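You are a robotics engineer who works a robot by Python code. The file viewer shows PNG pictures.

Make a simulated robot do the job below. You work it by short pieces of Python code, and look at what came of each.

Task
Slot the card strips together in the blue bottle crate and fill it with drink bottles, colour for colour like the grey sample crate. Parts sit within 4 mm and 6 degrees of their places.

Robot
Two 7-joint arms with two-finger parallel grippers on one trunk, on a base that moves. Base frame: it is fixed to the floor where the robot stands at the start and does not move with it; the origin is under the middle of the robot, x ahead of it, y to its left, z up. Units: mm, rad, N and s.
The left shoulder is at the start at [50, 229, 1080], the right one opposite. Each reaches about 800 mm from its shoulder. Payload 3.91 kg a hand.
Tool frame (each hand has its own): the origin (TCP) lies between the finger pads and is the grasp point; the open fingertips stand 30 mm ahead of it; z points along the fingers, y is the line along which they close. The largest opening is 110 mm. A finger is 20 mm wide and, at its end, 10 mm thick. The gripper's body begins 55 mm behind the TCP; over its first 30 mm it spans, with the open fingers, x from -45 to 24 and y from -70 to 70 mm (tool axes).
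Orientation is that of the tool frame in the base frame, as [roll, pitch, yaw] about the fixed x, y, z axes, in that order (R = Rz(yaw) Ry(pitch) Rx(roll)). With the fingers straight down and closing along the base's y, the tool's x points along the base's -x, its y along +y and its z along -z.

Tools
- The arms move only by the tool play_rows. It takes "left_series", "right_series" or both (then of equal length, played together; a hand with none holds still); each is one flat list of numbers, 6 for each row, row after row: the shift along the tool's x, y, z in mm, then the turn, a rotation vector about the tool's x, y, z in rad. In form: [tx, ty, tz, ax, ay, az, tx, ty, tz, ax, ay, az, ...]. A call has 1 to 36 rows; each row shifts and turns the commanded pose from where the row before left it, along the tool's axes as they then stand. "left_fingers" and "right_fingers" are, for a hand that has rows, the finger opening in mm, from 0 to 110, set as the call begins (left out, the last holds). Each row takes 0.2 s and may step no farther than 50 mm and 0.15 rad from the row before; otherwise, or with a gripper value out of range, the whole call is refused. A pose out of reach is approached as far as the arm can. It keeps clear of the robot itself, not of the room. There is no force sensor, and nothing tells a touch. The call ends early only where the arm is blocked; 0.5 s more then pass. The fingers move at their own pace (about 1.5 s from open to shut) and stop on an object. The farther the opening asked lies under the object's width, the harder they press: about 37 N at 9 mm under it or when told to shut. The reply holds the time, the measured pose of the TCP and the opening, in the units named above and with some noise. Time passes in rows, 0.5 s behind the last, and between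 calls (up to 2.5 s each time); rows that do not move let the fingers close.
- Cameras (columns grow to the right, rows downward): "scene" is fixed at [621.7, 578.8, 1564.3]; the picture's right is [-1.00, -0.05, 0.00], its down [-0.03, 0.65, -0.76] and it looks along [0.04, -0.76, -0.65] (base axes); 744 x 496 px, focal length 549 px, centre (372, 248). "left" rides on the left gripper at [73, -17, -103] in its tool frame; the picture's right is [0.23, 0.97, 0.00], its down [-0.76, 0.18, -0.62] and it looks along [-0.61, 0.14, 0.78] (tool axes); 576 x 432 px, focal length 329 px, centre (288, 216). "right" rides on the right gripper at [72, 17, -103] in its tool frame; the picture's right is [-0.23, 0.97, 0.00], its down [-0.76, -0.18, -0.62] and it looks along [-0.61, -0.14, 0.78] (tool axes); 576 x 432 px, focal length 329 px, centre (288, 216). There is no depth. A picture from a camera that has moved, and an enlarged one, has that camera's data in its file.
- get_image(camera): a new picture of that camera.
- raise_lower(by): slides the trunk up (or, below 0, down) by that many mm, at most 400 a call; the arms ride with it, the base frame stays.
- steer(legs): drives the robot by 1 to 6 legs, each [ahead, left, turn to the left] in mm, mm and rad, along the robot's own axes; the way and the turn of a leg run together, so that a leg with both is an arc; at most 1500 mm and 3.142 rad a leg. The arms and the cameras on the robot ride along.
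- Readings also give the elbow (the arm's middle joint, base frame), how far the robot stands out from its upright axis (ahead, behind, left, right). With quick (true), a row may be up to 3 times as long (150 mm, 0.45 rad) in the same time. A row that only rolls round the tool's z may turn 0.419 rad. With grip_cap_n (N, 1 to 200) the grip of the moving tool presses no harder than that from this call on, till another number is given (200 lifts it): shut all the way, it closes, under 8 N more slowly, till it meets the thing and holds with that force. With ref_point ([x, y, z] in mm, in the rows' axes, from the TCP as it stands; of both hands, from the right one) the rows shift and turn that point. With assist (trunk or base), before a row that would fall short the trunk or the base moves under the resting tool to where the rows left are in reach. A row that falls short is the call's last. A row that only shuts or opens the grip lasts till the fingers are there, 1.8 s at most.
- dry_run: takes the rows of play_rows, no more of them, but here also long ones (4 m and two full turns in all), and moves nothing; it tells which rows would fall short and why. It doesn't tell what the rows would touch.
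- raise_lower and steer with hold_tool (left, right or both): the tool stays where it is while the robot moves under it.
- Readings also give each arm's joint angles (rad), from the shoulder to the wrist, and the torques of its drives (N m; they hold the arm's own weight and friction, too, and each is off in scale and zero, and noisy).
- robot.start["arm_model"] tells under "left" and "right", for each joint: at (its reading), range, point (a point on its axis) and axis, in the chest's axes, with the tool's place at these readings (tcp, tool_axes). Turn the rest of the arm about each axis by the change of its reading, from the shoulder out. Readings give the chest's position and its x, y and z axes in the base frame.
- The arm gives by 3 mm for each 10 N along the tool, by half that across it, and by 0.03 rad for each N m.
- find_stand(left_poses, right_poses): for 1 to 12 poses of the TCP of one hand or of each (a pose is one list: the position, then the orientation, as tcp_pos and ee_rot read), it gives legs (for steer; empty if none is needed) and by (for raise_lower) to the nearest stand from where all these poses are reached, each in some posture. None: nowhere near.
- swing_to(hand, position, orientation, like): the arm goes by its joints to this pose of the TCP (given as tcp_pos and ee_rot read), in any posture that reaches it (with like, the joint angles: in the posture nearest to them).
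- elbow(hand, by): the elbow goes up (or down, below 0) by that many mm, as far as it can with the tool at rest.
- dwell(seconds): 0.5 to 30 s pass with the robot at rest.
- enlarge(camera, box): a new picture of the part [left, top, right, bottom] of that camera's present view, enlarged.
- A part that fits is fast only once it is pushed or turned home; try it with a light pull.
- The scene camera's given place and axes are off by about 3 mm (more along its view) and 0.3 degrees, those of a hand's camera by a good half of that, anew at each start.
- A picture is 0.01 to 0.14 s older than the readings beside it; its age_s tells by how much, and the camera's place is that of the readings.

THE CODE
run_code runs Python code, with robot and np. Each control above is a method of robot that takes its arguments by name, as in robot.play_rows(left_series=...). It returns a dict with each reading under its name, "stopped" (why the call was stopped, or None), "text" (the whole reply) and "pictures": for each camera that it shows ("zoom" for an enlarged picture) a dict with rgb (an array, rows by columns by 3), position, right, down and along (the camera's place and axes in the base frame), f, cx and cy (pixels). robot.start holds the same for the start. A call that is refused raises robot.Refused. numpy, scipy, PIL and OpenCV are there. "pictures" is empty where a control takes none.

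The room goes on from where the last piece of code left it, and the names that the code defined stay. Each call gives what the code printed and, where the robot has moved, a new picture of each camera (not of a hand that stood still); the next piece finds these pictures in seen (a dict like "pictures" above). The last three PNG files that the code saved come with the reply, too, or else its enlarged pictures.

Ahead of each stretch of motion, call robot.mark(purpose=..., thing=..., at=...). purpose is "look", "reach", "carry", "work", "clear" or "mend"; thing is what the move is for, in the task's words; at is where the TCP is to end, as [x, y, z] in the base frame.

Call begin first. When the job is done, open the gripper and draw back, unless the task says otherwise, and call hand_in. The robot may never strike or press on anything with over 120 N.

Request:
begin()

```text
The code runs in /workdir/runs/start0.
time_s: 0.0
left_tcp_pos: [463.1, 92.8, 1053.4]
left_ee_rot: [3.141, 0.0, -3.14]
left_finger_gap: 110.2
left_joint angles: [1.805, 0.447, -1.37, 1.548, -1.356, 1.871, -1.986]
left_joint torques: [11.3, 0.47, 4.56, -1.23, 0.03, -0.13, 0.0]
left_elbow: [327.6, 346.9, 1152.1]
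right_tcp_pos: [375.8, -266.9, 1042.7]
right_ee_rot: [-3.141, -0.001, 3.142]
right_finger_gap: 110.0
right_joint angles: [-0.353, 2.321, 0.569, 2.004, -0.894, 1.372, -2.429]
right_joint torques: [8.52, 5.39, 4.69, -2.83, 0.04, -0.14, 0.01]
right_elbow: [139.8, -444.6, 1280.0]
trunk travel left (down, up): [-300.0, 203.0]
robot x, y, heading: [1.5, -4.0, 0.001]
stands out: [507.0, 295.0, 411.0, 523.0]
chest position: [0.1, 0.4, 1080.9]
chest axes: [[1.0, 0.0, 0.0], [0.0, 1.0, 0.0], [0.0, 0.0, 1.0]]
at 0 s; pictures: scene, right, left
```

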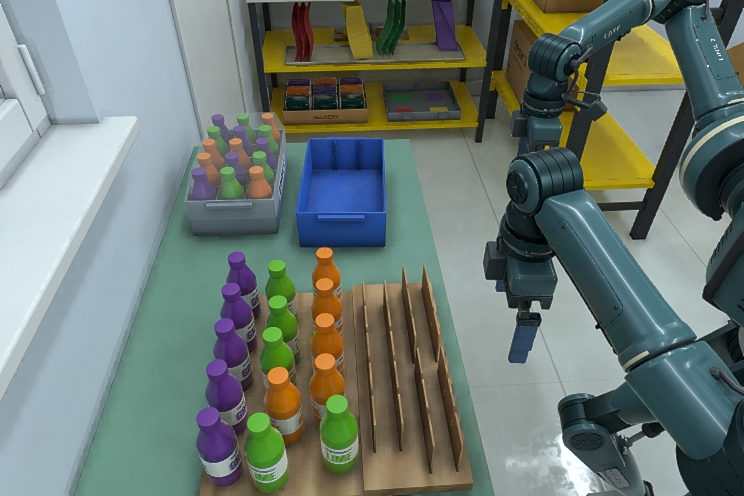

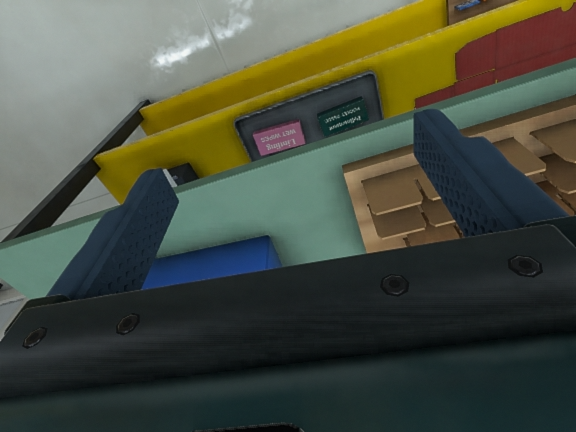

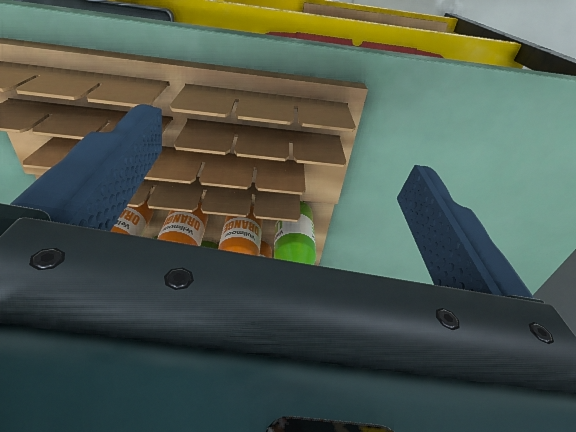

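```python
import json
from PIL import Image
print({k:(v if k not in('pictures',) else None) for k,v in robot.start.items()})
for k,p in robot.start['pictures'].items():
    print(k,{a:(b if a!='rgb' else b.shape) for a,b in p.items()})
def zoom(cam,box,name=None):
    r=robot.enlarge(camera=cam,box=box)
    p=r['pictures']['zoom']
    if name: Image.fromarray(p['rgb']).save(name)
    return p
z1=zoom('scene',[170,100,300,245],'z1.png')
z2=zoom('scene',[280,125,410,255],'z2.png')
z3=zoom('scene',[340,255,490,496],'z3.png')
for z in (z1,z2,z3): print({a:(b if a!='rgb' else b.shape) for a,b in z.items()})
```

```text
{'stopped': None, 'text': 'time_s: 0.0\nleft_tcp_pos: [463.1, 92.8, 1053.4]\nleft_ee_rot: [3.141, 0.0, -3.14]\nleft_finger_gap: 110.2\nleft_joint angles: [1.805, 0.447, -1.37, 1.548, -1.356, 1.871, -1.986]\nleft_joint torques: [11.3, 0.47, 4.56, -1.23, 0.03, -0.13, 0.0]\nleft_elbow: [327.6, 346.9, 1152.1]\nright_tcp_pos: [375.8, -266.9, 1042.7]\nright_ee_rot: [-3.141, -0.001, 3.142]\nright_finger_gap: 110.0\nright_joint angles: [-0.353, 2.321, 0.569, 2.004, -0.894, 1.372, -2.429]\nright_joint torques: [8.52, 5.39, 4.69, -2.83, 0.04, -0.14, 0.01]\nright_elbow: [139.8, -444.6, 1280.0]\ntrunk travel left (down, up): [-300.0, 203.0]\nrobot x, y, heading: [1.5, -4.0, 0.001]\nstands out: [507.0, 295.0, 411.0, 523.0]\nchest position: [0.1, 0.4, 1080.9]\nchest axes: [[1.0, 0.0, 0.0], [0.0, 1.0, 0.0], [0.0, 0.0, 1.0]]', 'time_s': 0.0, 'left_tcp_pos': [463.1, 92.8, 1053.4], 'left_ee_rot': [3.141, 0.0, -3.14], 'left_finger_gap': 110.2, 'left_joint angles': [1.805, 0.447, -1.37, 1.548, -1.356, 1.871, -1.986], 'left_joint torques': [11.3, 0.47, 4.56, -1.23, 0.03, -0.13, 0.0], 'left_elbow': [327.6, 346.9, 1152.1], 'right_tcp_pos': [375.8, -266.9, 1042.7], 'right_ee_rot': [-3.141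, -0.001, 3.142], 'right_finger_gap': 110.0, 'right_joint angles': [-0.353, 2.321, 0.569, 2.004, -0.894, 1.372, -2.429], 'right_joint torques': [8.52, 5.39, 4.69, -2.83, 0.04, -0.14, 0.01], 'right_elbow': [139.8, -444.6, 1280.0], 'trunk travel left (down, up)': [-300.0, 203.0], 'robot x, y, heading': [1.5, -4.0, 0.001], 'stands out': [507.0, 295.0, 411.0, 523.0], 'chest position': [0.1, 0.4, 1080.9], 'chest axes': [[1.0, 0.0, 0.0], [0.0, 1.0, 0.0], [0.0, 0.0, 1.0]], 'pictures': None, 'arm_model': {'left': {'at': [1.80519, 0.44646, -1.37078, 1.54846, -1.35682, 1.87134, -1.98566], 'range': [[-1.15192, 2.96706], [-0.40143, 2.56563], [-2.56563, 2.56563], [0.03491, 2.51327], [-2.86234, 2.86234], [-2.00713, 2.00713], [-3.00197, 3.00197]], 'point': [[50.0, 164.6, 0.0], [50.0, 229.0, 0.0], [131.6, 269.1, 19.5], [329.3, 345.2, 70.8], [383.6, 270.3, 103.3], [462.1, 91.9, 163.7], [462.1, 91.9, 108.7]], 'axis': [[0.0, -1.0, 0.0], [-0.2323, 0.0, 0.9726], [-0.8773, -0.4317, -0.2096], [0.3111, -0.1792, -0.9333], [-0.3849, 0.8742, -0.2961], [0.9152, 0.403, 0.0002], [-0.0002, -0.0001, 1.0]], 'slides': [False, False, False, False, False, False, False], 'tcp': [462.2, 91.9, -26.3], 'tool_axes': [[-1.0, 0.0, -0.0002], [0.0, 1.0, 0.0001], [0.0002, 0.0001, -1.0]]}, 'right': {'at': [-0.35168, 2.32129, 0.56828, 2.00451, -0.89343, 1.37218, -2.4302], 'range': [[-1.15192, 2.96706], [-0.40143, 2.56563], [-2.56563, 2.56563], [0.03491, 2.51327], [-2.86234, 2.86234], [-2.00713, 2.00713], [-3.00197, 3.00197]], 'point': [[50.0, -164.6, 0.0], [50.0, -229.0, 0.0], [71.8, -297.0, 59.5], [141.4, -448.4, 200.0], [224.7, -397.1, 193.4], [376.1, -266.5, 153.2], [376.1, -266.5, 98.2]], 'axis': [[0.0, -1.0, 0.0], [-0.9388, 0.0, 0.3445], [0.2349, -0.7314, 0.6402], [-0.2928, 0.5748, 0.7641], [0.7424, 0.6403, -0.1972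], [-0.6531, 0.7573, 0.0004], [-0.0002, 0.0004, -1.0]], 'slides': [False, False, False, False, False, False, False], 'tcp': [376.1, -266.4, -36.8], 'tool_axes': [[-1.0, -0.0002, 0.0002], [-0.0002, 1.0, 0.0004], [-0.0002, 0.0004, -1.0]]}}}
scene {'position': array([ 621.7,  578.8, 1564.3]), 'right': array([-0.9989, -0.0468,  0.    ]), 'down': array([-0.0306,  0.6531, -0.7567]), 'along': array([ 0.0354, -0.7558, -0.6538]), 'f': 548.6, 'cx': 372.0, 'cy': 248.0, 'age_s': 0.054, 'rgb': (496, 744, 3)}
right {'position': array([ 304.3, -249.9, 1146.1]), 'right': array([2.269e-01, 9.739e-01, 7.000e-04]), 'down': array([ 0.7609, -0.1776,  0.6242]), 'along': array([ 0.608 , -0.141 , -0.7813]), 'f': 329.4, 'cx': 288.0, 'cy': 216.0, 'age_s': 0.052, 'rgb': (432, 576, 3)}
left {'position': array([ 390.7,   74.3, 1155.7]), 'right': array([-2.274e-01,  9.737e-01, -6.000e-04]), 'down': array([0.7624, 0.1784, 0.6221]), 'along': array([ 0.6059,  0.1411, -0.783 ]), 'f': 329.4, 'cx': 288.0, 'cy': 216.0, 'age_s': 0.034, 'rgb': (432, 576, 3)}
{'position': array([ 621.7,  578.8, 1564.3]), 'right': array([-0.9989, -0.0468,  0.    ]), 'down': array([-0.0306,  0.6531, -0.7567]), 'along': array([ 0.0354, -0.7558, -0.6538]), 'f': 1876.5, 'cx': 840.6, 'cy': 506.3, 'age_s': 0.054, 'rgb': (496, 744, 3)}
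{'position': array([ 621.7,  578.8, 1564.3]), 'right': array([-0.9989, -0.0468,  0.    ]), 'down': array([-0.0306,  0.6531, -0.7567]), 'along': array([ 0.0354, -0.7558, -0.6538]), 'f': 2093.0, 'cx': 475.0, 'cy': 469.3, 'age_s': 0.054, 'rgb': (496, 744, 3)}
{'position': array([ 621.7,  578.8, 1564.3]), 'right': array([-0.9989, -0.0468,  0.    ]), 'down': array([-0.0306,  0.6531, -0.7567]), 'along': array([ 0.0354, -0.7558, -0.6538]), 'f': 1129.0, 'cx': 283.5, 'cy': -14.4, 'age_s': 0.054, 'rgb': (496, 744, 3)}
at 0 s; pictures: z1.png, z2.png, z3.png
```

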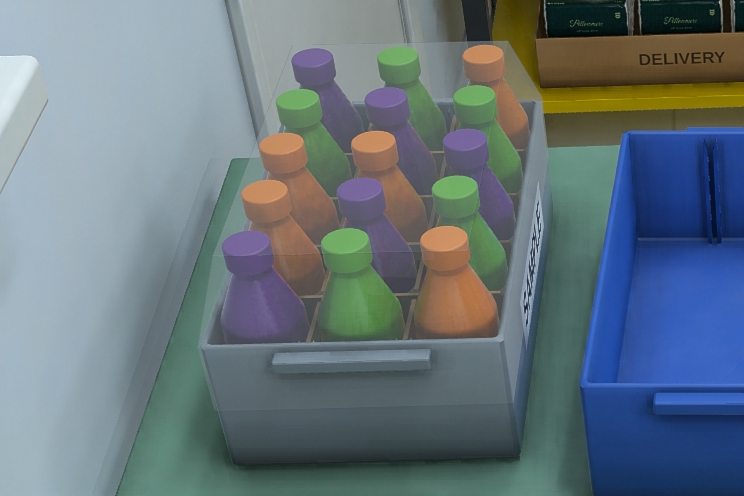

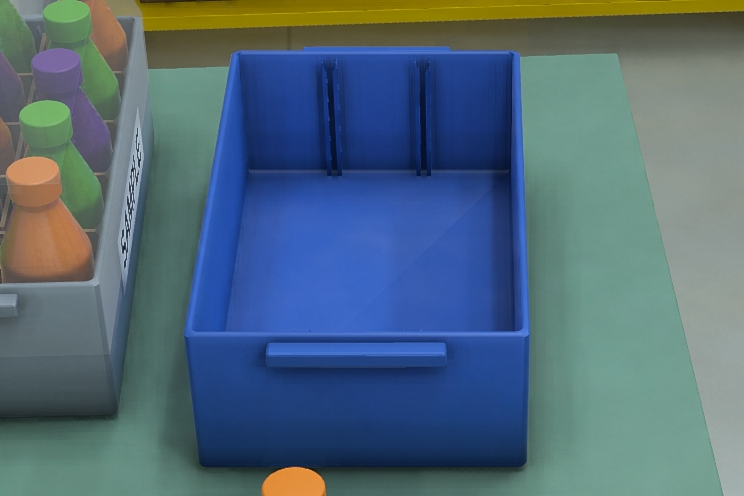

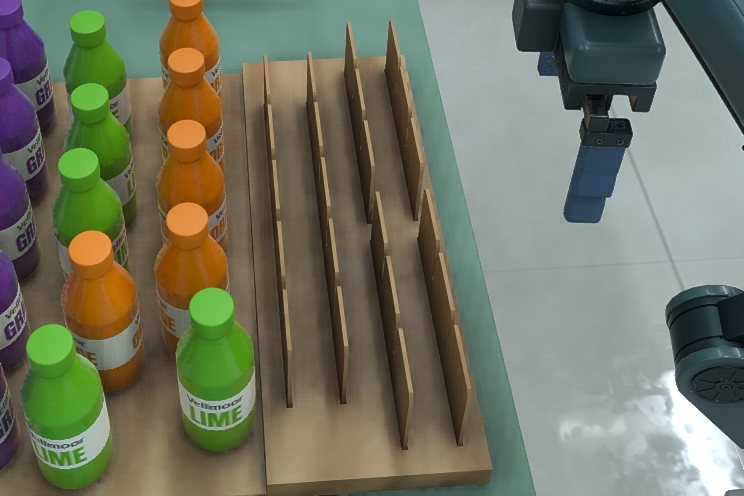

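```python
z4=zoom('scene',[185,240,370,496],'z4.png')
z5=zoom('left',[0,30,380,260],'z5.png')
z6=zoom('right',[330,110,576,270],'z6.png')
```

```text
at 0 s; pictures: z4.png, z5.png, z6.png
```

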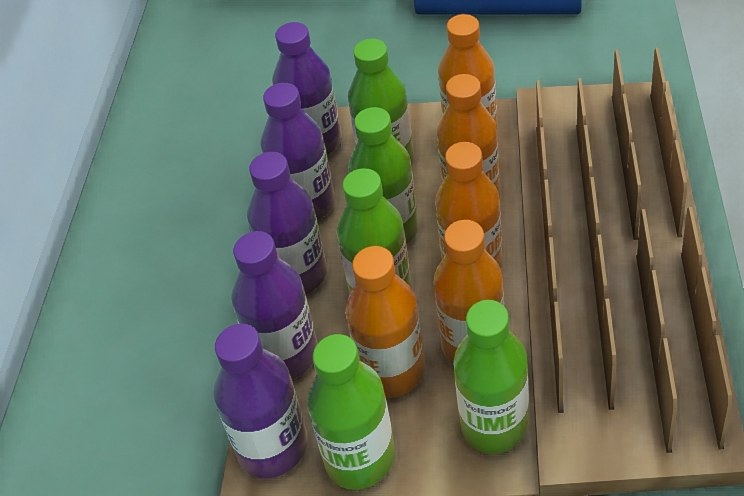

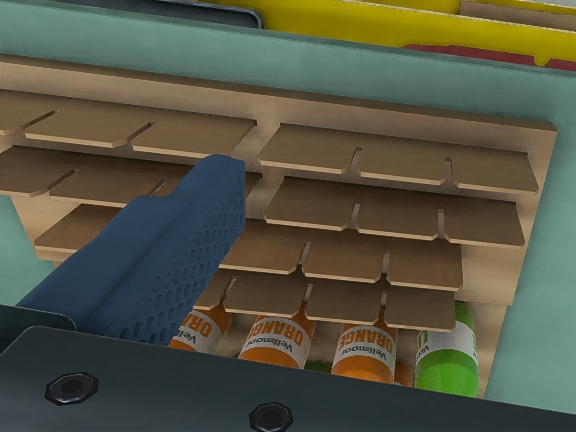

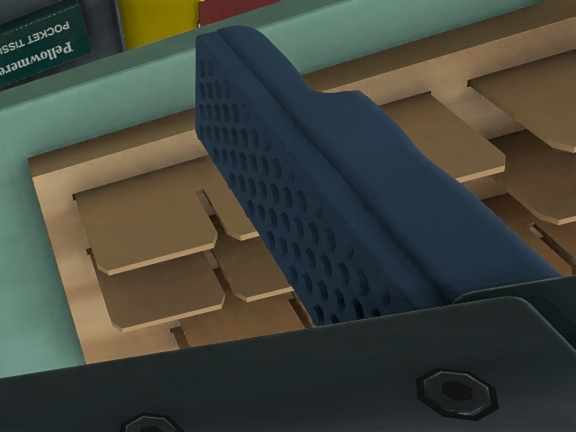

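```python
z7=zoom('left',[160,70,370,230],'z7.png')
z8=zoom('left',[0,50,200,200],'z8.png')
z9=zoom('right',[340,160,470,260],'z9.png')
```

```text
at 0 s; pictures: z7.png, z8.png, z9.png
```

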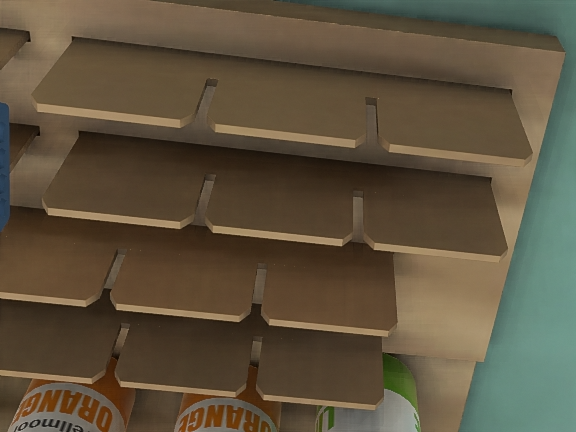

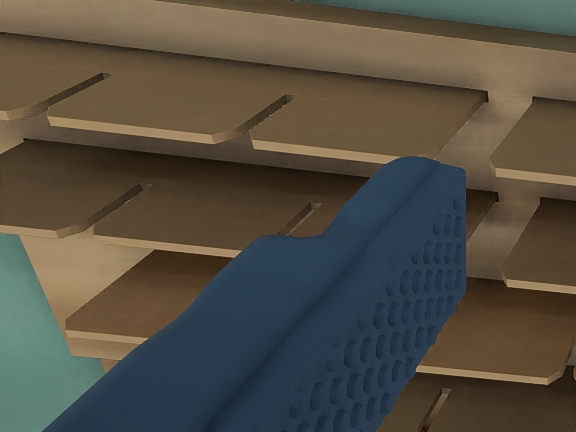

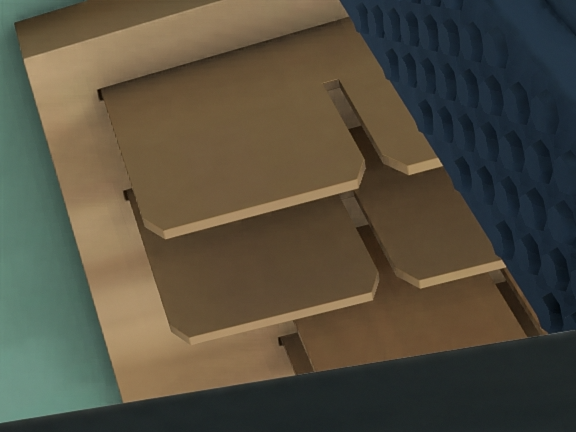

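```python
from scipy.spatial.transform import Rotation as Rot
import cv2
np.set_printoptions(precision=1,suppress=True,linewidth=160)
def ray(p,u,v):
    d=np.array(p['along'])+np.array(p['right'])*(u-p['cx'])/p['f']+np.array(p['down'])*(v-p['cy'])/p['f']
    return np.array(p['position'],float),d/np.linalg.norm(d)
def tri(*obs):
    A=np.zeros((3,3));b=np.zeros(3);rs=[]
    for p,u,v in obs:
        o,d=ray(p,u,v);M=np.eye(3)-np.outer(d,d);A+=M;b+=M@o;rs.append((o,M))
    X=np.linalg.solve(A,b)
    return X,[round(float(np.linalg.norm(M@(X-o))),1) for o,M in rs]
def onp(p,u,v,val,ax=2):
    o,d=ray(p,u,v);return o+d*(val-o[ax])/d[ax]
def proj(p,X):
    X=np.asarray(X,float)-np.array(p['position'])
    z=X@np.array(p['along'])
    return np.stack([p['cx']+p['f']*(X@np.array(p['right']))/z,p['cy']+p['f']*(X@np.array(p['down']))/z],-1)
print('holder corner +y',tri((z3,492,470),(z7,565,52)))
print('holder corner -y',tri((z3,419,56),(z9,24,58)))
print('short1 base +y',tri((z3,461,445),(z7,511,91)))
print('short2 base +y',tri((z3,406,448),(z7,491,179)))
print('short1b base -y',tri((z3,389,75),(z9,103,91)))
za=zoom('scene',[395,335,485,496],'za.png')
zb=zoom('scene',[350,255,450,375],'zb.png')
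zc=zoom('scene',[300,130,395,200],'zc.png')
```

```text
holder corner +y (array([488.8, 188.4, 773.5]), [2.0, 2.0])
holder corner -y (array([ 529.1, -227.6,  784.7]), [5.0, 5.0])
short1 base +y (array([509.6, 171.5, 774.3]), [2.3, 2.3])
short2 base +y (array([549.9, 176.1, 775. ]), [2.2, 2.2])
short1b base -y (array([ 556.1, -206.6,  774.7]), [1.7, 1.7])
at 0 s; pictures: za.png, zb.png, zc.png
```

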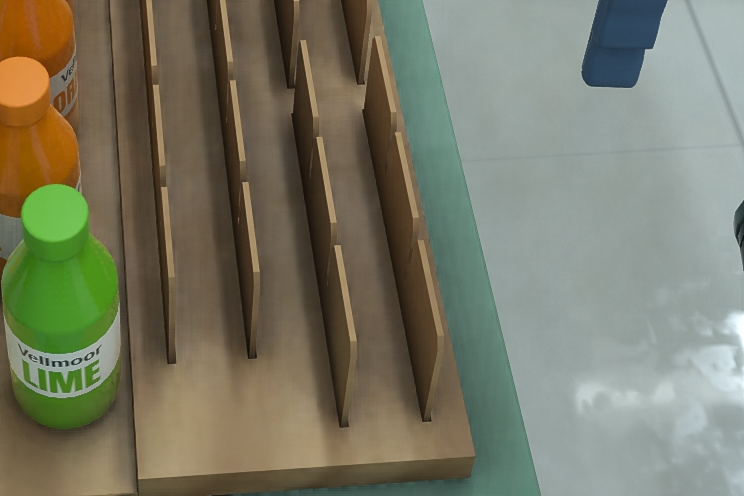

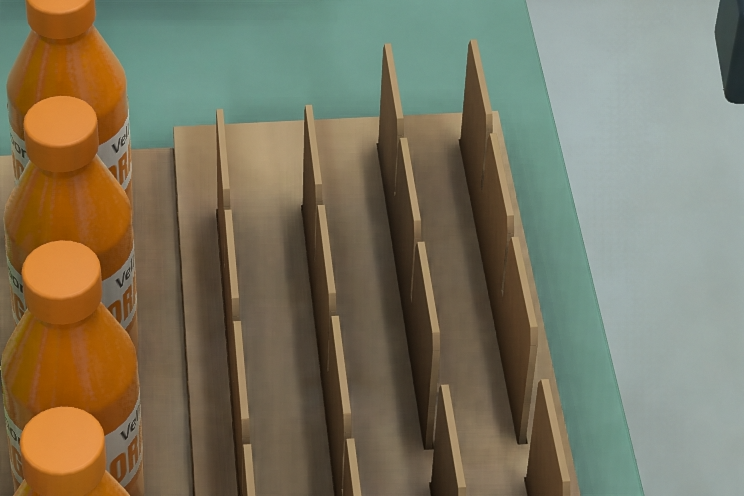

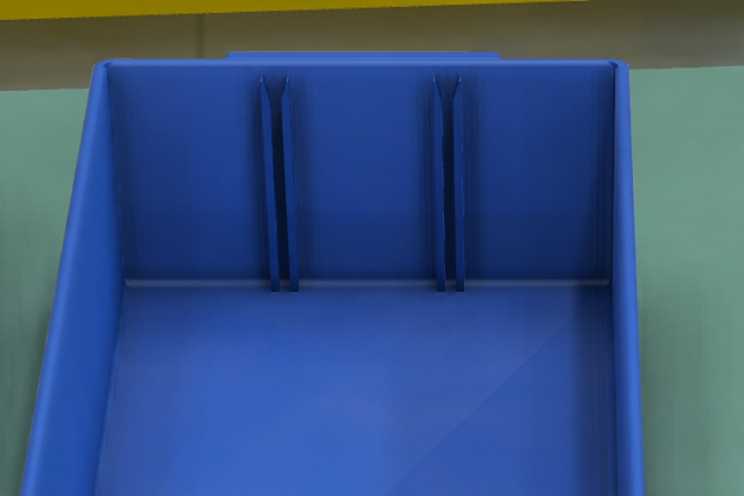

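```python
print('board edge top/bottom',onp(za,473,457,774),onp(za,472,477,760),onp(za,472,477,758))
# strips in left cam z7: base points on z=774.5
H=774.5
for n,uv in dict(s1a=(73,38),s1b=(511,91),s2a=(80,132),s2b=(491,179),L1b=(394,254),L2b=(382,337)).items(): print(n,onp(z7,*uv,H))
for n,uv in dict(s3b=(487,91),s1a=(533,97),s4b=(498,192),s4a=(24,139),L1a=(153,250)).items(): print(n,onp(z8,*uv,H))
for n,uv in dict(s3a=(103,91),s4a=(130,191),L1a=(283,338)).items(): print(n,onp(z9,*uv,H))
print('scene')
for n,uv in dict(s1b=(427,420),s2b=(344,426),L1b=(253,357),L2b=(171,362)).items(): print(n,onp(za,*uv,H))
for n,uv in dict(s3b=(523,443),s4b=(428,448),s3a=(461,141),s4a=(379,144),L1a=(304,206),L2a=(219,209)).items(): print(n,onp(zb,*uv,H))
print('tops')
print('s1 top +y',tri((za,440,335),(z7,524,163)))
print('s2 top +y',tri((za,353,341),(z7,500,259)))
print('L1 top +y',tri((za,256,271),(z7,392,333)))
print('L2 top +y',tri((za,172,277),(z7,378,407)))
print('s3 top -y',tri((zb,474,41),(z9,165,235)))
print('s4 top -y',tri((zb,388,44),(z9,190,341)))
```

```text
board edge top/bottom [491.5 187.7 774. ] [490.5 190.7 760. ] [490.2 189.7 758. ]
s1a [527.9 -12.  774.5]
s1b [507.5 172.5 774.5]
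s2a [568.3  -7.5 774.5]
s2b [548.  177.3 774.5]
L1b [596.  144.  774.5]
L2b [644.8 150.5 774.5]
s3b [529.3 -29.8 774.5]
s1a [527.5 -12.4 774.5]
s4b [569.6 -25.  774.5]
s4a [ 590.4 -210.   774.5]
L1a [ 629.8 -169.5  774.5]
s3a [ 558.  -207.3  774.5]
s4a [ 598.5 -202.2  774.5]
L1a [ 676.1 -154.6  774.5]
scene
s1b [512.2 170.5 774.5]
s2b [552.6 175.4 774.5]
L1b [596.8 141.6 774.5]
L2b [637.7 146.2 774.5]
s3b [535.6 -30.  774.5]
s4b [576.4 -25.5 774.5]
s3a [ 558.3 -211.7  774.5]
s4a [ 598.4 -207.7  774.5]
L1a [ 633.8 -164.5  774.5]
L2a [ 674.1 -160.7  774.5]
tops
s1 top +y (array([511.6, 167.1, 845.4]), [1.8, 1.8])
s2 top +y (array([552. , 171.9, 845.2]), [1.6, 1.6])
L1 top +y (array([596.5, 138.8, 845.6]), [2.1, 2.1])
L2 top +y (array([636.6, 143.3, 845.4]), [1.5, 1.5])
s3 top -y (array([ 556.8, -203.7,  848.5]), [0.0, 0.0])
s4 top -y (array([ 596.8, -199.3,  848.9]), [0.0, 0.0])
at 0 s; pictures: none, as the robot has not moved
```

```python
T=759
a=onp(z2,200,466,T);b=onp(z2,527,466,T);print('crate bottom near',a,b,np.linalg.norm(a-b))
for h in (845,850,855,860,865,870):
    P=[onp(z2,*uv,h) for uv in [(186,335),(529,333),(520,52),(232,52)]]
    print(h,P,[round(np.linalg.norm(P[i]-P[(i+1)%4]),1) for i in range(4)])
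print('rib bottoms',[onp(zc,*uv,T+4) for uv in [(275,291),(295,291),(441,291),(460,291)]])
print('floor corners',[onp(zc,*uv,T+4) for uv in [(126,284),(609,284)]])
a=onp(z1,232,464,T);b=onp(z1,520,459,T);print('sample bottom near',a,b,np.linalg.norm(a-b))
zd=zoom('right',[130,220,300,300],'zd.png')
ze=zoom('scene',[185,385,305,496],'ze.png')
zf=zoom('scene',[185,150,290,220],'zf.png')
```

```text
crate bottom near [ 827.4 -347.5  759. ] [ 634.8 -356.5  759. ] 192.7891951127857
845 [array([ 830. , -361.5,  845. ]), array([ 635.5, -372.5,  845. ]), array([ 650.3, -689.8,  845. ]), array([ 846.9, -680.6,  845. ])] [np.float64(194.8), np.float64(317.6), np.float64(196.8), np.float64(319.5)]
850 [array([ 828.6, -355. ,  850. ]), array([ 635.4, -365.9,  850. ]), array([ 650.1, -681. ,  850. ]), array([ 845.4, -671.9,  850. ])] [np.float64(193.5), np.float64(315.4), np.float64(195.4), np.float64(317.3)]
855 [array([ 827.1, -348.5,  855. ]), array([ 635.3, -359.3,  855. ]), array([ 649.9, -672.2,  855. ]), array([ 843.8, -663.1,  855. ])] [np.float64(192.1), np.float64(313.2), np.float64(194.1), np.float64(315.1)]
860 [array([ 825.7, -341.9,  860. ]), array([ 635.2, -352.7,  860. ]), array([ 649.7, -663.4,  860. ]), array([ 842.2, -654.4,  860. ])] [np.float64(190.7), np.float64(311.0), np.float64(192.7), np.float64(312.9)]
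865 [array([ 824.2, -335.4,  865. ]), array([ 635.1, -346.1,  865. ]), array([ 649.5, -654.6,  865. ]), array([ 840.7, -645.6,  865. ])] [np.float64(189.4), np.float64(308.8), np.float64(191.3), np.float64(310.6)]
870 [array([ 822.8, -328.9,  870. ]), array([ 635. , -339.5,  870. ]), array([ 649.3, -645.7,  870. ]), array([ 839.1, -636.9,  870. ])] [np.float64(188.0), np.float64(306.6), np.float64(190.0), np.float64(308.4)]
rib bottoms [array([ 781.5, -656.2,  763. ]), array([ 774. , -656.6,  763. ]), array([ 719.1, -659.1,  763. ]), array([ 712. , -659.5,  763. ])]
floor corners [array([ 838.2, -658.4,  763. ]), array([ 656.1, -666.9,  763. ])]
sample bottom near [1077.1 -376.5  759. ] [ 884.1 -390.9  759. ] 193.49115424283977
at 0 s; pictures: zd.png, ze.png, zf.png
```

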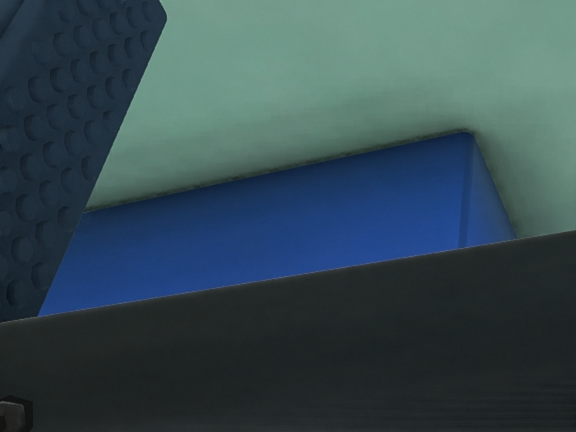

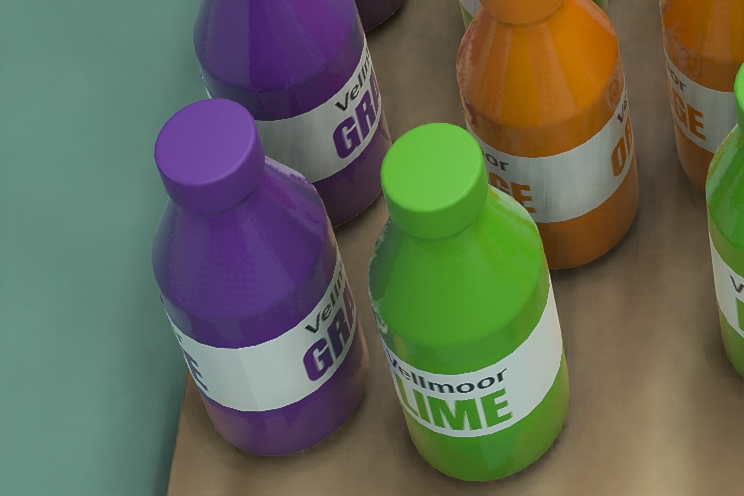

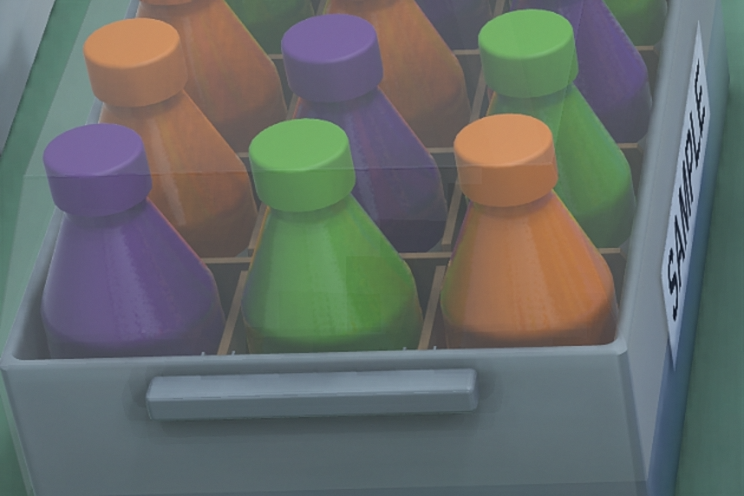

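```python
zg=zoom('scene',[520,330,744,496],'zg.png')
zh=zoom('scene',[460,220,600,375],'zh.png')
r=robot.get_image(camera='scene'); print(r['text'])
S0=robot.start['pictures']['scene']
Image.fromarray(S0['rgb']).resize((1488,992),Image.LANCZOS).save('s0.png')
print('table edge',[onp(S0,*uv,759) for uv in [(409,139),(450,312),(494,495),(194,147),(75,495)]])
```

```text
taken
table edge [array([ 580.3, -842.8,  759. ]), array([ 502.1, -165.9,  759. ]), array([459.3, 196.5, 759. ]), array([1193.2, -768.6,  759. ]), array([1077.1,  225.4,  759. ])]
at 0 s; pictures: zg.png, zh.png, s0.png
```

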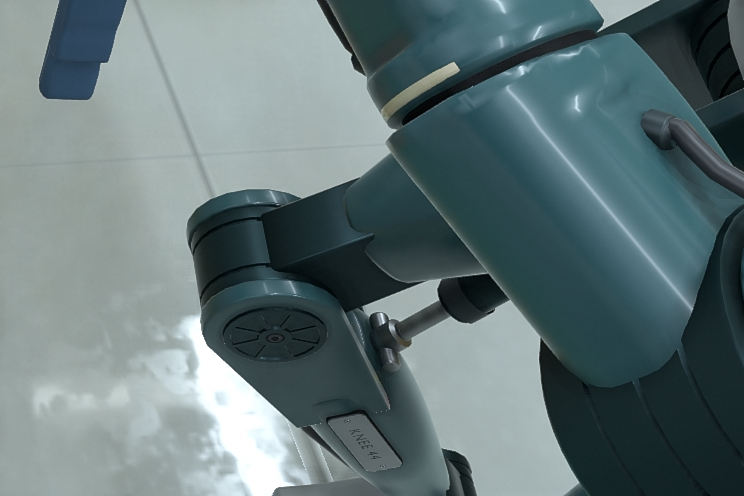

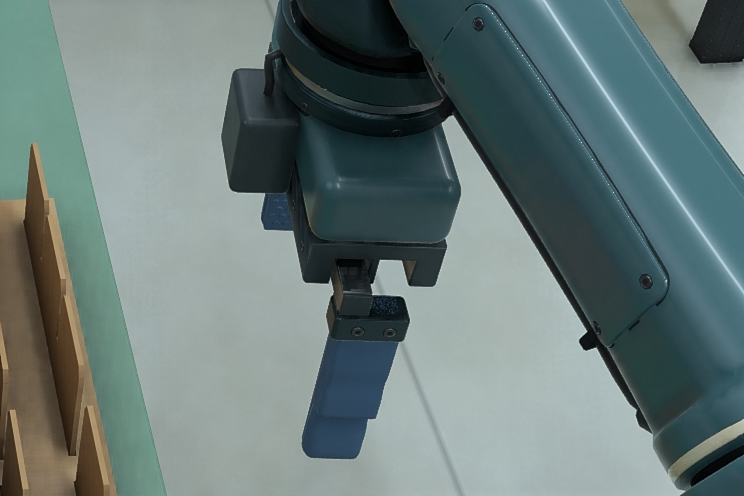

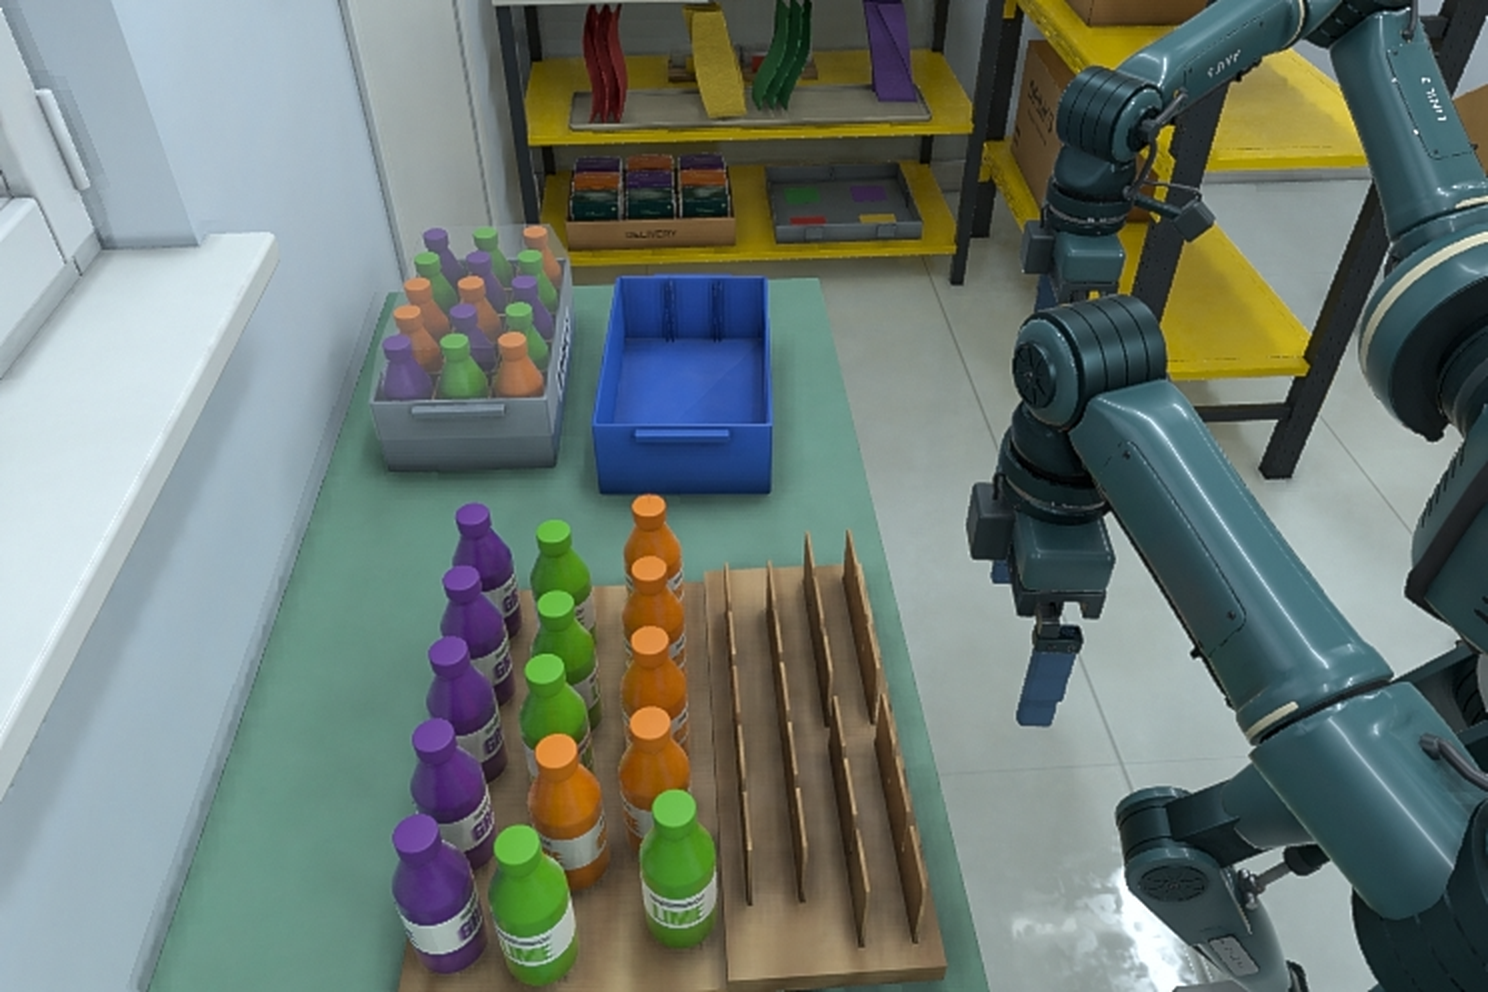

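```python
for z in range(350,750,50):
    print(z,onp(zg,243,190,z),onp(zg,270,280,z),onp(zg,202,325,z),onp(zg,275,335,z))
print('base corner',[onp(zg,275,488,z) for z in (150,200,250,300,350)])
# bottles
for zb_ in (762,765,768,771):
    print(zb_,'lime base front',onp(ze,500,481,zb_),'purple',onp(ze,275,456,zb_))
for h in range(900,945,5):
    c=onp(ze,434,164,h); a=onp(ze,381,164,h); b=onp(ze,487,164,h)
    c2=onp(ze,207,139,h)
    print(h,c,round(np.linalg.norm(a-b),1),c2, 'sample',onp(zf,503,135,h),onp(zf,299,141,h),onp(zf,95,146,h))
zi=zoom('left',[110,180,330,280],'zi.png')
zj=zoom('scene',[250,355,374,480],'zj.png')
```

```text
350 [ 131.8 -273.6  350. ] [ 130.  -186.5  350. ] [ 194.9 -142.9  350. ] [ 138.1 -136.7  350. ]
400 [ 152.  -238.5  400. ] [ 150.2 -155.   400. ] [ 212.4 -113.1  400. ] [ 158.1 -107.3  400. ]
450 [ 172.2 -203.4  450. ] [ 170.5 -123.5  450. ] [230.  -83.4 450. ] [178.  -77.8 450. ]
500 [ 192.3 -168.3  500. ] [190.7 -92.  500. ] [247.6 -53.7 500. ] [197.9 -48.4 500. ]
550 [ 212.5 -133.2  550. ] [211.  -60.5 550. ] [265.2 -24.  550. ] [217.8 -18.9 550. ]
600 [232.7 -98.1 600. ] [231.2 -29.  600. ] [282.7   5.7 600. ] [237.7  10.6 600. ]
650 [252.9 -63.  650. ] [251.5   2.6 650. ] [300.3  35.4 650. ] [257.6  40.  650. ]
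700 [273.  -27.9 700. ] [271.7  34.1 700. ] [317.9  65.1 700. ] [277.5  69.5 700. ]
base corner [array([  94.5, -108.4,  150. ]), array([113.2, -84.1, 200. ]), array([131.8, -59.8, 250. ]), array([150.4, -35.5, 300. ]), array([169.1, -11.2, 350. ])]
762 lime base front [784.3 209.6 762. ] purple [860.6 204.8 762. ]
765 lime base front [783.7 211.  765. ] purple [859.7 206.2 765. ]
768 lime base front [783.  212.4 768. ] purple [858.8 207.6 768. ]
771 lime base front [782.4 213.7 771. ] purple [857.9 209.  771. ]
900 [794.  177.8 900. ] 32.2 [865.1 172.5 900. ] sample [ 927.8 -445.1  900. ] [ 990.8 -438.7  900. ] [1053.8 -432.9  900. ]
905 [792.7 180.8 905. ] 31.9 [863.3 175.6 905. ] sample [ 925.5 -437.4  905. ] [ 988.  -431.1  905. ] [1050.5 -425.3  905. ]
910 [791.4 183.8 910. ] 31.7 [861.4 178.6 910. ] sample [ 923.1 -429.7  910. ] [ 985.3 -423.4  910. ] [1047.3 -417.7  910. ]
915 [790.1 186.8 915. ] 31.4 [859.6 181.7 915. ] sample [ 920.8 -422.   915. ] [ 982.5 -415.8  915. ] [1044.  -410.1  915. ]
920 [788.8 189.8 920. ] 31.2 [857.8 184.8 920. ] sample [ 918.5 -414.3  920. ] [ 979.7 -408.1  920. ] [1040.8 -402.5  920. ]
925 [787.5 192.9 925. ] 30.9 [855.9 187.8 925. ] sample [ 916.2 -406.6  925. ] [ 976.9 -400.4  925. ] [1037.5 -394.8  925. ]
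930 [786.2 195.9 930. ] 30.7 [854.1 190.9 930. ] sample [ 913.9 -398.9  930. ] [ 974.1 -392.8  930. ] [1034.3 -387.2  930. ]
935 [784.9 198.9 935. ] 30.5 [852.3 193.9 935. ] sample [ 911.6 -391.2  935. ] [ 971.4 -385.1  935. ] [1031.  -379.6  935. ]
940 [783.6 201.9 940. ] 30.2 [850.4 197.  940. ] sample [ 909.3 -383.5  940. ] [ 968.6 -377.5  940. ] [1027.8 -372.   940. ]
at 0 s; pictures: zi.png, zj.png
```

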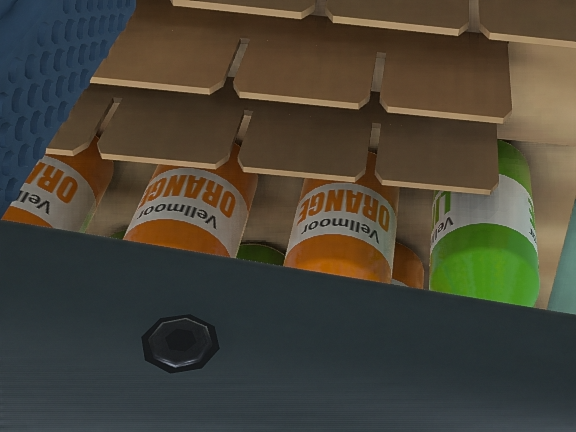

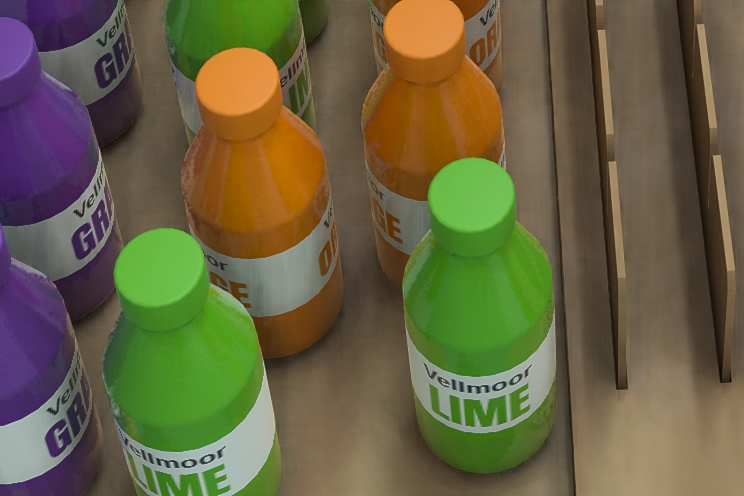

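```python
R0=robot.start['pictures']['right'];L0=robot.start['pictures']['left']
zk=zoom('right',[0,70,240,250],'zk.png')
zl=zoom('left',[336,0,576,100],'zl.png')
zm=zoom('right',[200,0,576,170],'zm.png')
print('foot',onp(R0,146,100,0))
for z in (100,150,200,250,300,350,400,450,500,550):
    print(z,onp(R0,140,108,z),onp(R0,420,0,z),'|',onp(R0,95,157,z),onp(R0,535,0,z))
print(onp(R0,0,247,759),onp(R0,576,60,759),onp(L0,0,15,759),onp(L0,576,77,759))
```

```text
foot [ 581.5 -820.2    0. ]
100 [ 576.4 -801.8  100. ] [480.   71.5 100. ] | [  700.9 -1045.8   100. ] [549.7 370.5 100. ]
150 [ 563.4 -775.4  150. ] [471.6  56.2 150. ] | [  682.  -1007.8   150. ] [538.  340.8 150. ]
200 [ 550.4 -749.1  200. ] [463.2  40.8 200. ] | [ 663.  -969.7  200. ] [526.3 311.1 200. ]
250 [ 537.4 -722.7  250. ] [454.8  25.4 250. ] | [ 644.  -931.7  250. ] [514.5 281.5 250. ]
300 [ 524.4 -696.3  300. ] [446.4  10.1 300. ] | [ 625.1 -893.6  300. ] [502.8 251.8 300. ]
350 [ 511.4 -669.9  350. ] [438.   -5.3 350. ] | [ 606.1 -855.6  350. ] [491.1 222.2 350. ]
400 [ 498.4 -643.5  400. ] [429.6 -20.7 400. ] | [ 587.2 -817.6  400. ] [479.3 192.5 400. ]
450 [ 485.4 -617.2  450. ] [421.2 -36.  450. ] | [ 568.2 -779.5  450. ] [467.6 162.9 450. ]
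500 [ 472.4 -590.8  500. ] [412.8 -51.4 500. ] | [ 549.3 -741.5  500. ] [455.9 133.2 500. ]
550 [ 459.4 -564.4  550. ] [404.4 -66.7 550. ] | [ 530.3 -703.4  550. ] [444.1 103.6 550. ]
[ 561.9 -790.1  759. ] [464.7  35.9 759. ] [ 506.6 -205.3  759. ] [423.1 422.1 759. ]
at 0 s; pictures: zk.png, zl.png, zm.png
```

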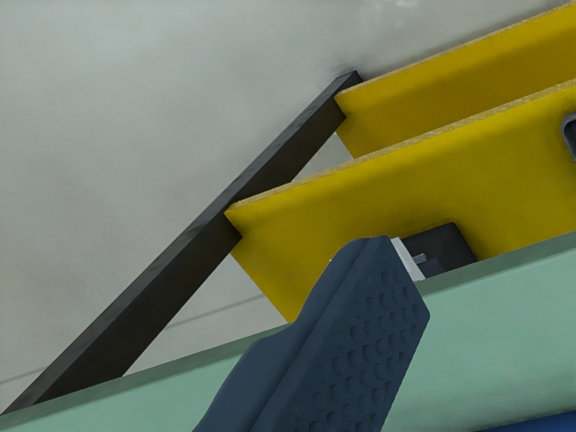

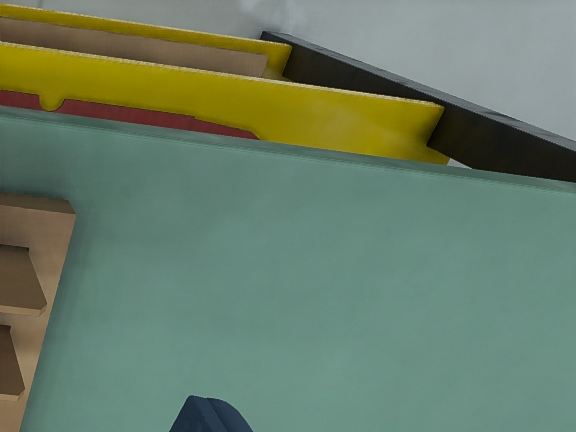

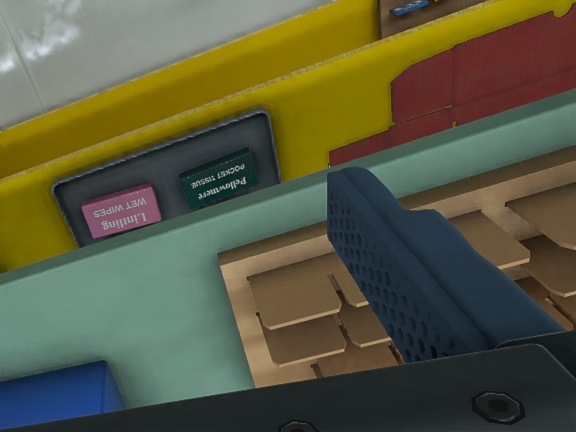

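```python
caps={'P0':(293,32),'P1':(281,93),'P2':(268,164),'P3':(253,245),'P4':(237,340),
'G0':(371,49),'G1':(373,118),'G2':(362,181),'O4':(373,261),'G3':(335,351),
'O0':(463,23),'O1':(463,84),'O2':(463,153),'O3':(464,233),'G4':(488,315)}
B={k:onp(z4,*uv,912) for k,uv in caps.items()}
ta=np.radians(6.6); ex=np.array([np.cos(ta),np.sin(ta),0]); ey=np.array([-np.sin(ta),np.cos(ta),0]); t0=np.array([482,0,0])
tf=lambda p:np.array([(np.array(p)-t0)@ex,(np.array(p)-t0)@ey])
for k,v in B.items(): print(k,v,tf(v))
cc=np.array([739.8,-517,0]); ca=np.radians(2.8)
cx_=np.array([np.cos(ca),np.sin(ca),0]); cy_=np.array([-np.sin(ca),np.cos(ca),0])
cell=lambda i,j:cc+cx_*62*i+cy_*62*j
print([ (cell(i,j),tf(cell(i,j))) for i in(-1,1) for j in (-2,2)])
def pose(p,z,yaw=np.pi): return [float(p[0]),float(p[1]),float(z),np.pi,0,yaw]
for name,kw in dict(
  r_all=dict(right_poses=[pose(B['P4'],925),pose(B['P0'],925),pose(cell(1,-2),925),pose(cell(1,-2),1080)]),
  l_all=dict(left_poses=[pose(B['P4'],925),pose(B['P0'],925),pose(cell(1,-2),925),pose(cell(1,-2),1080)]),
  r_crate=dict(right_poses=[pose(cell(1,2),925),pose(cell(1,-2),925),pose(cell(1,-2),1080)]),
  l_stock=dict(left_poses=[pose(B['P4'],925),pose(B['P0'],925)]),
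  r_stock=dict(right_poses=[pose(B['P4'],925),pose(B['P0'],925)]),
  r_half=dict(right_poses=[pose(B['P0'],925),pose(cell(1,-2),925)]),
  ).items():
    try:
        r=robot.find_stand(**kw); print(name,r['text'])
    except Exception as e: print(name,'ERR',e)
```

```text
P0 [ 897.3 -140.7  912. ] [ 396.4 -187.5]
P1 [889.2 -61.7 912. ] [ 397.4 -108.1]
P2 [880.2  18.9 912. ] [397.7 -27. ]
P3 [871.3  98.7 912. ] [398.1  53.3]
P4 [861.3 178.9 912. ] [397.3 134.2]
G0 [ 821.4 -121.1  912. ] [ 323.2 -159.3]
G1 [804.4 -35.8 912. ] [316.2 -72.7]
G2 [801.  33. 912.] [320.7  -3.9]
O4 [778.7 108.9 912. ] [307.3  74. ]
G3 [791.7 184.2 912. ] [328.8 147.4]
O0 [ 742.2 -160.6  912. ] [ 240.  -189.4]
O1 [733.1 -80.1 912. ] [ 240.2 -108.4]
O2 [724.1  -0.2 912. ] [240.5 -28.1]
O3 [714.3  80.2 912. ] [239.9  52.9]
G4 [689.3 150.9 912. ] [223.3 126. ]
[(array([ 683.9, -643.9,    0. ]), array([ 126.6, -662.8])), (array([ 671.8, -396.2,    0. ]), array([ 143. , -415.4])), (array([ 807.8, -637.8,    0. ]), array([ 250.3, -671. ])), (array([ 795.7, -390.1,    0. ]), array([ 266.8, -423.6]))]
r_all legs: None
by: None
l_all legs: None
by: None
r_crate legs: [[225.0, -450.0, 0.0], [0.0, 0.0, 0.524]]
by: 0.0
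l_stock legs: [[150.0, 0.0, 0.0], [0.0, 0.0, -1.047]]
by: 0.0
r_stock legs: [[150.0, 75.0, 0.0], [0.0, 0.0, 1.047]]
by: 0.0
r_half legs: [[225.0, -450.0, 0.0], [0.0, 0.0, 1.571]]
by: 0.0
at 0 s; pictures: scene
```

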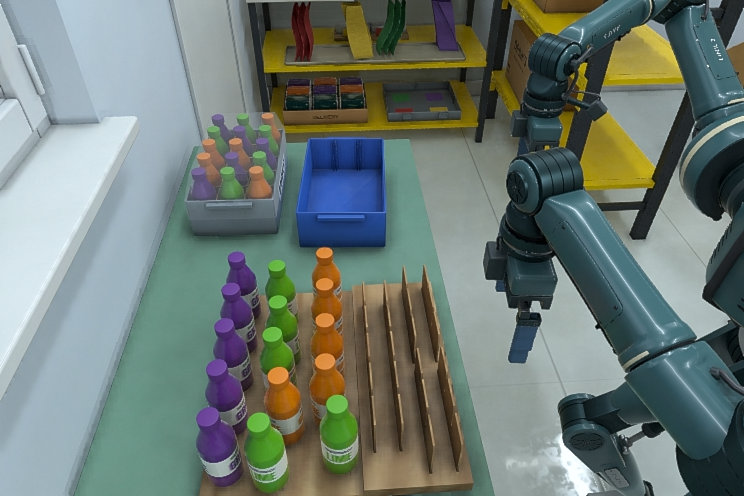

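```python
import time
np.set_printoptions(precision=4,suppress=True,linewidth=170)
for i in range(4):
    r=robot.get_image(camera='left'); p=r['pictures']['left']; print(list(r.keys()),p['position'],p['along'])
np.set_printoptions(precision=1,suppress=True,linewidth=170)
zt=1053.4
print('rail body bottom',onp(zh,303,283,zt+55),onp(zh,436,286,zt+55))
print('finger tip',onp(zh,303,456,zt-30),onp(zh,359,458,zt-30))
for y in (150,155,160,165,170): print(y,'carrier',onp(zh,330,338,y,1),onp(zh,405,340,y,1),'step',onp(zh,316,417,y,1),onp(zh,377,418,y,1))
for y in (130,135,140,145,150): print(y,'body',onp(zh,311,238,y,1),onp(zh,446,240,y,1), onp(zh,303,283,y,1))
print([m for m in dir(robot) if not m.startswith('_')])
r=robot.dry_run(right_series=[0,0,-10,0,0,0]); print(r)
```

```text
['stopped', 'text', 'taken', 'pictures'] [ 390.7   74.3 1155.7] [ 0.6059  0.1411 -0.783 ]
['stopped', 'text', 'taken', 'pictures'] [ 390.7   74.3 1155.7] [ 0.6059  0.1411 -0.783 ]
['stopped', 'text', 'taken', 'pictures'] [ 390.7   74.3 1155.7] [ 0.6059  0.1411 -0.783 ]
['stopped', 'text', 'taken', 'pictures'] [ 390.7   74.3 1155.7] [ 0.6059  0.1411 -0.783 ]
rail body bottom [ 487.9  148.7 1108.4] [ 441.3  147.9 1108.4]
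finger tip [ 475.5  158.3 1023.4] [ 454.4  158.2 1023.4]
150 carrier [ 474.   150.  1081.5] [ 447.2  150.  1081.8] step [ 471.6  150.  1036.6] [ 448.9  150.  1037.4]
155 carrier [ 475.7  155.  1087.1] [ 449.3  155.  1087.5] step [ 473.3  155.  1042.8] [ 450.9  155.  1043.5]
160 carrier [ 477.5  160.  1092.7] [ 451.3  160.  1093.1] step [ 475.1  160.  1048.9] [ 452.9  160.  1049.6]
165 carrier [ 479.2  165.  1098.4] [ 453.3  165.  1098.7] step [ 476.8  165.  1055.1] [ 454.9  165.  1055.8]
170 carrier [ 480.9  170.  1104. ] [ 455.4  170.  1104.3] step [ 478.6  170.  1061.2] [ 456.9  170.  1061.9]
130 body [ 483.   130.  1112.1] [ 435.3  130.  1113.4] [ 482.   130.  1088.6]
135 body [ 484.5  135.  1117.2] [ 437.4  135.  1118.4] [ 483.6  135.  1093.9]
140 body [ 486.1  140.  1122.2] [ 439.5  140.  1123.5] [ 485.2  140.  1099.2]
145 body [ 487.6  145.  1127.3] [ 441.6  145.  1128.5] [ 486.7  145.  1104.5]
150 body [ 489.2  150.  1132.3] [ 443.6  150.  1133.5] [ 488.3  150.  1109.8]
['Refused', 'start']
{'stopped': None, 'text': 'every row is in reach', 'every row is in reach': '', 'pictures': {}}
at 0 s; pictures: scene
```

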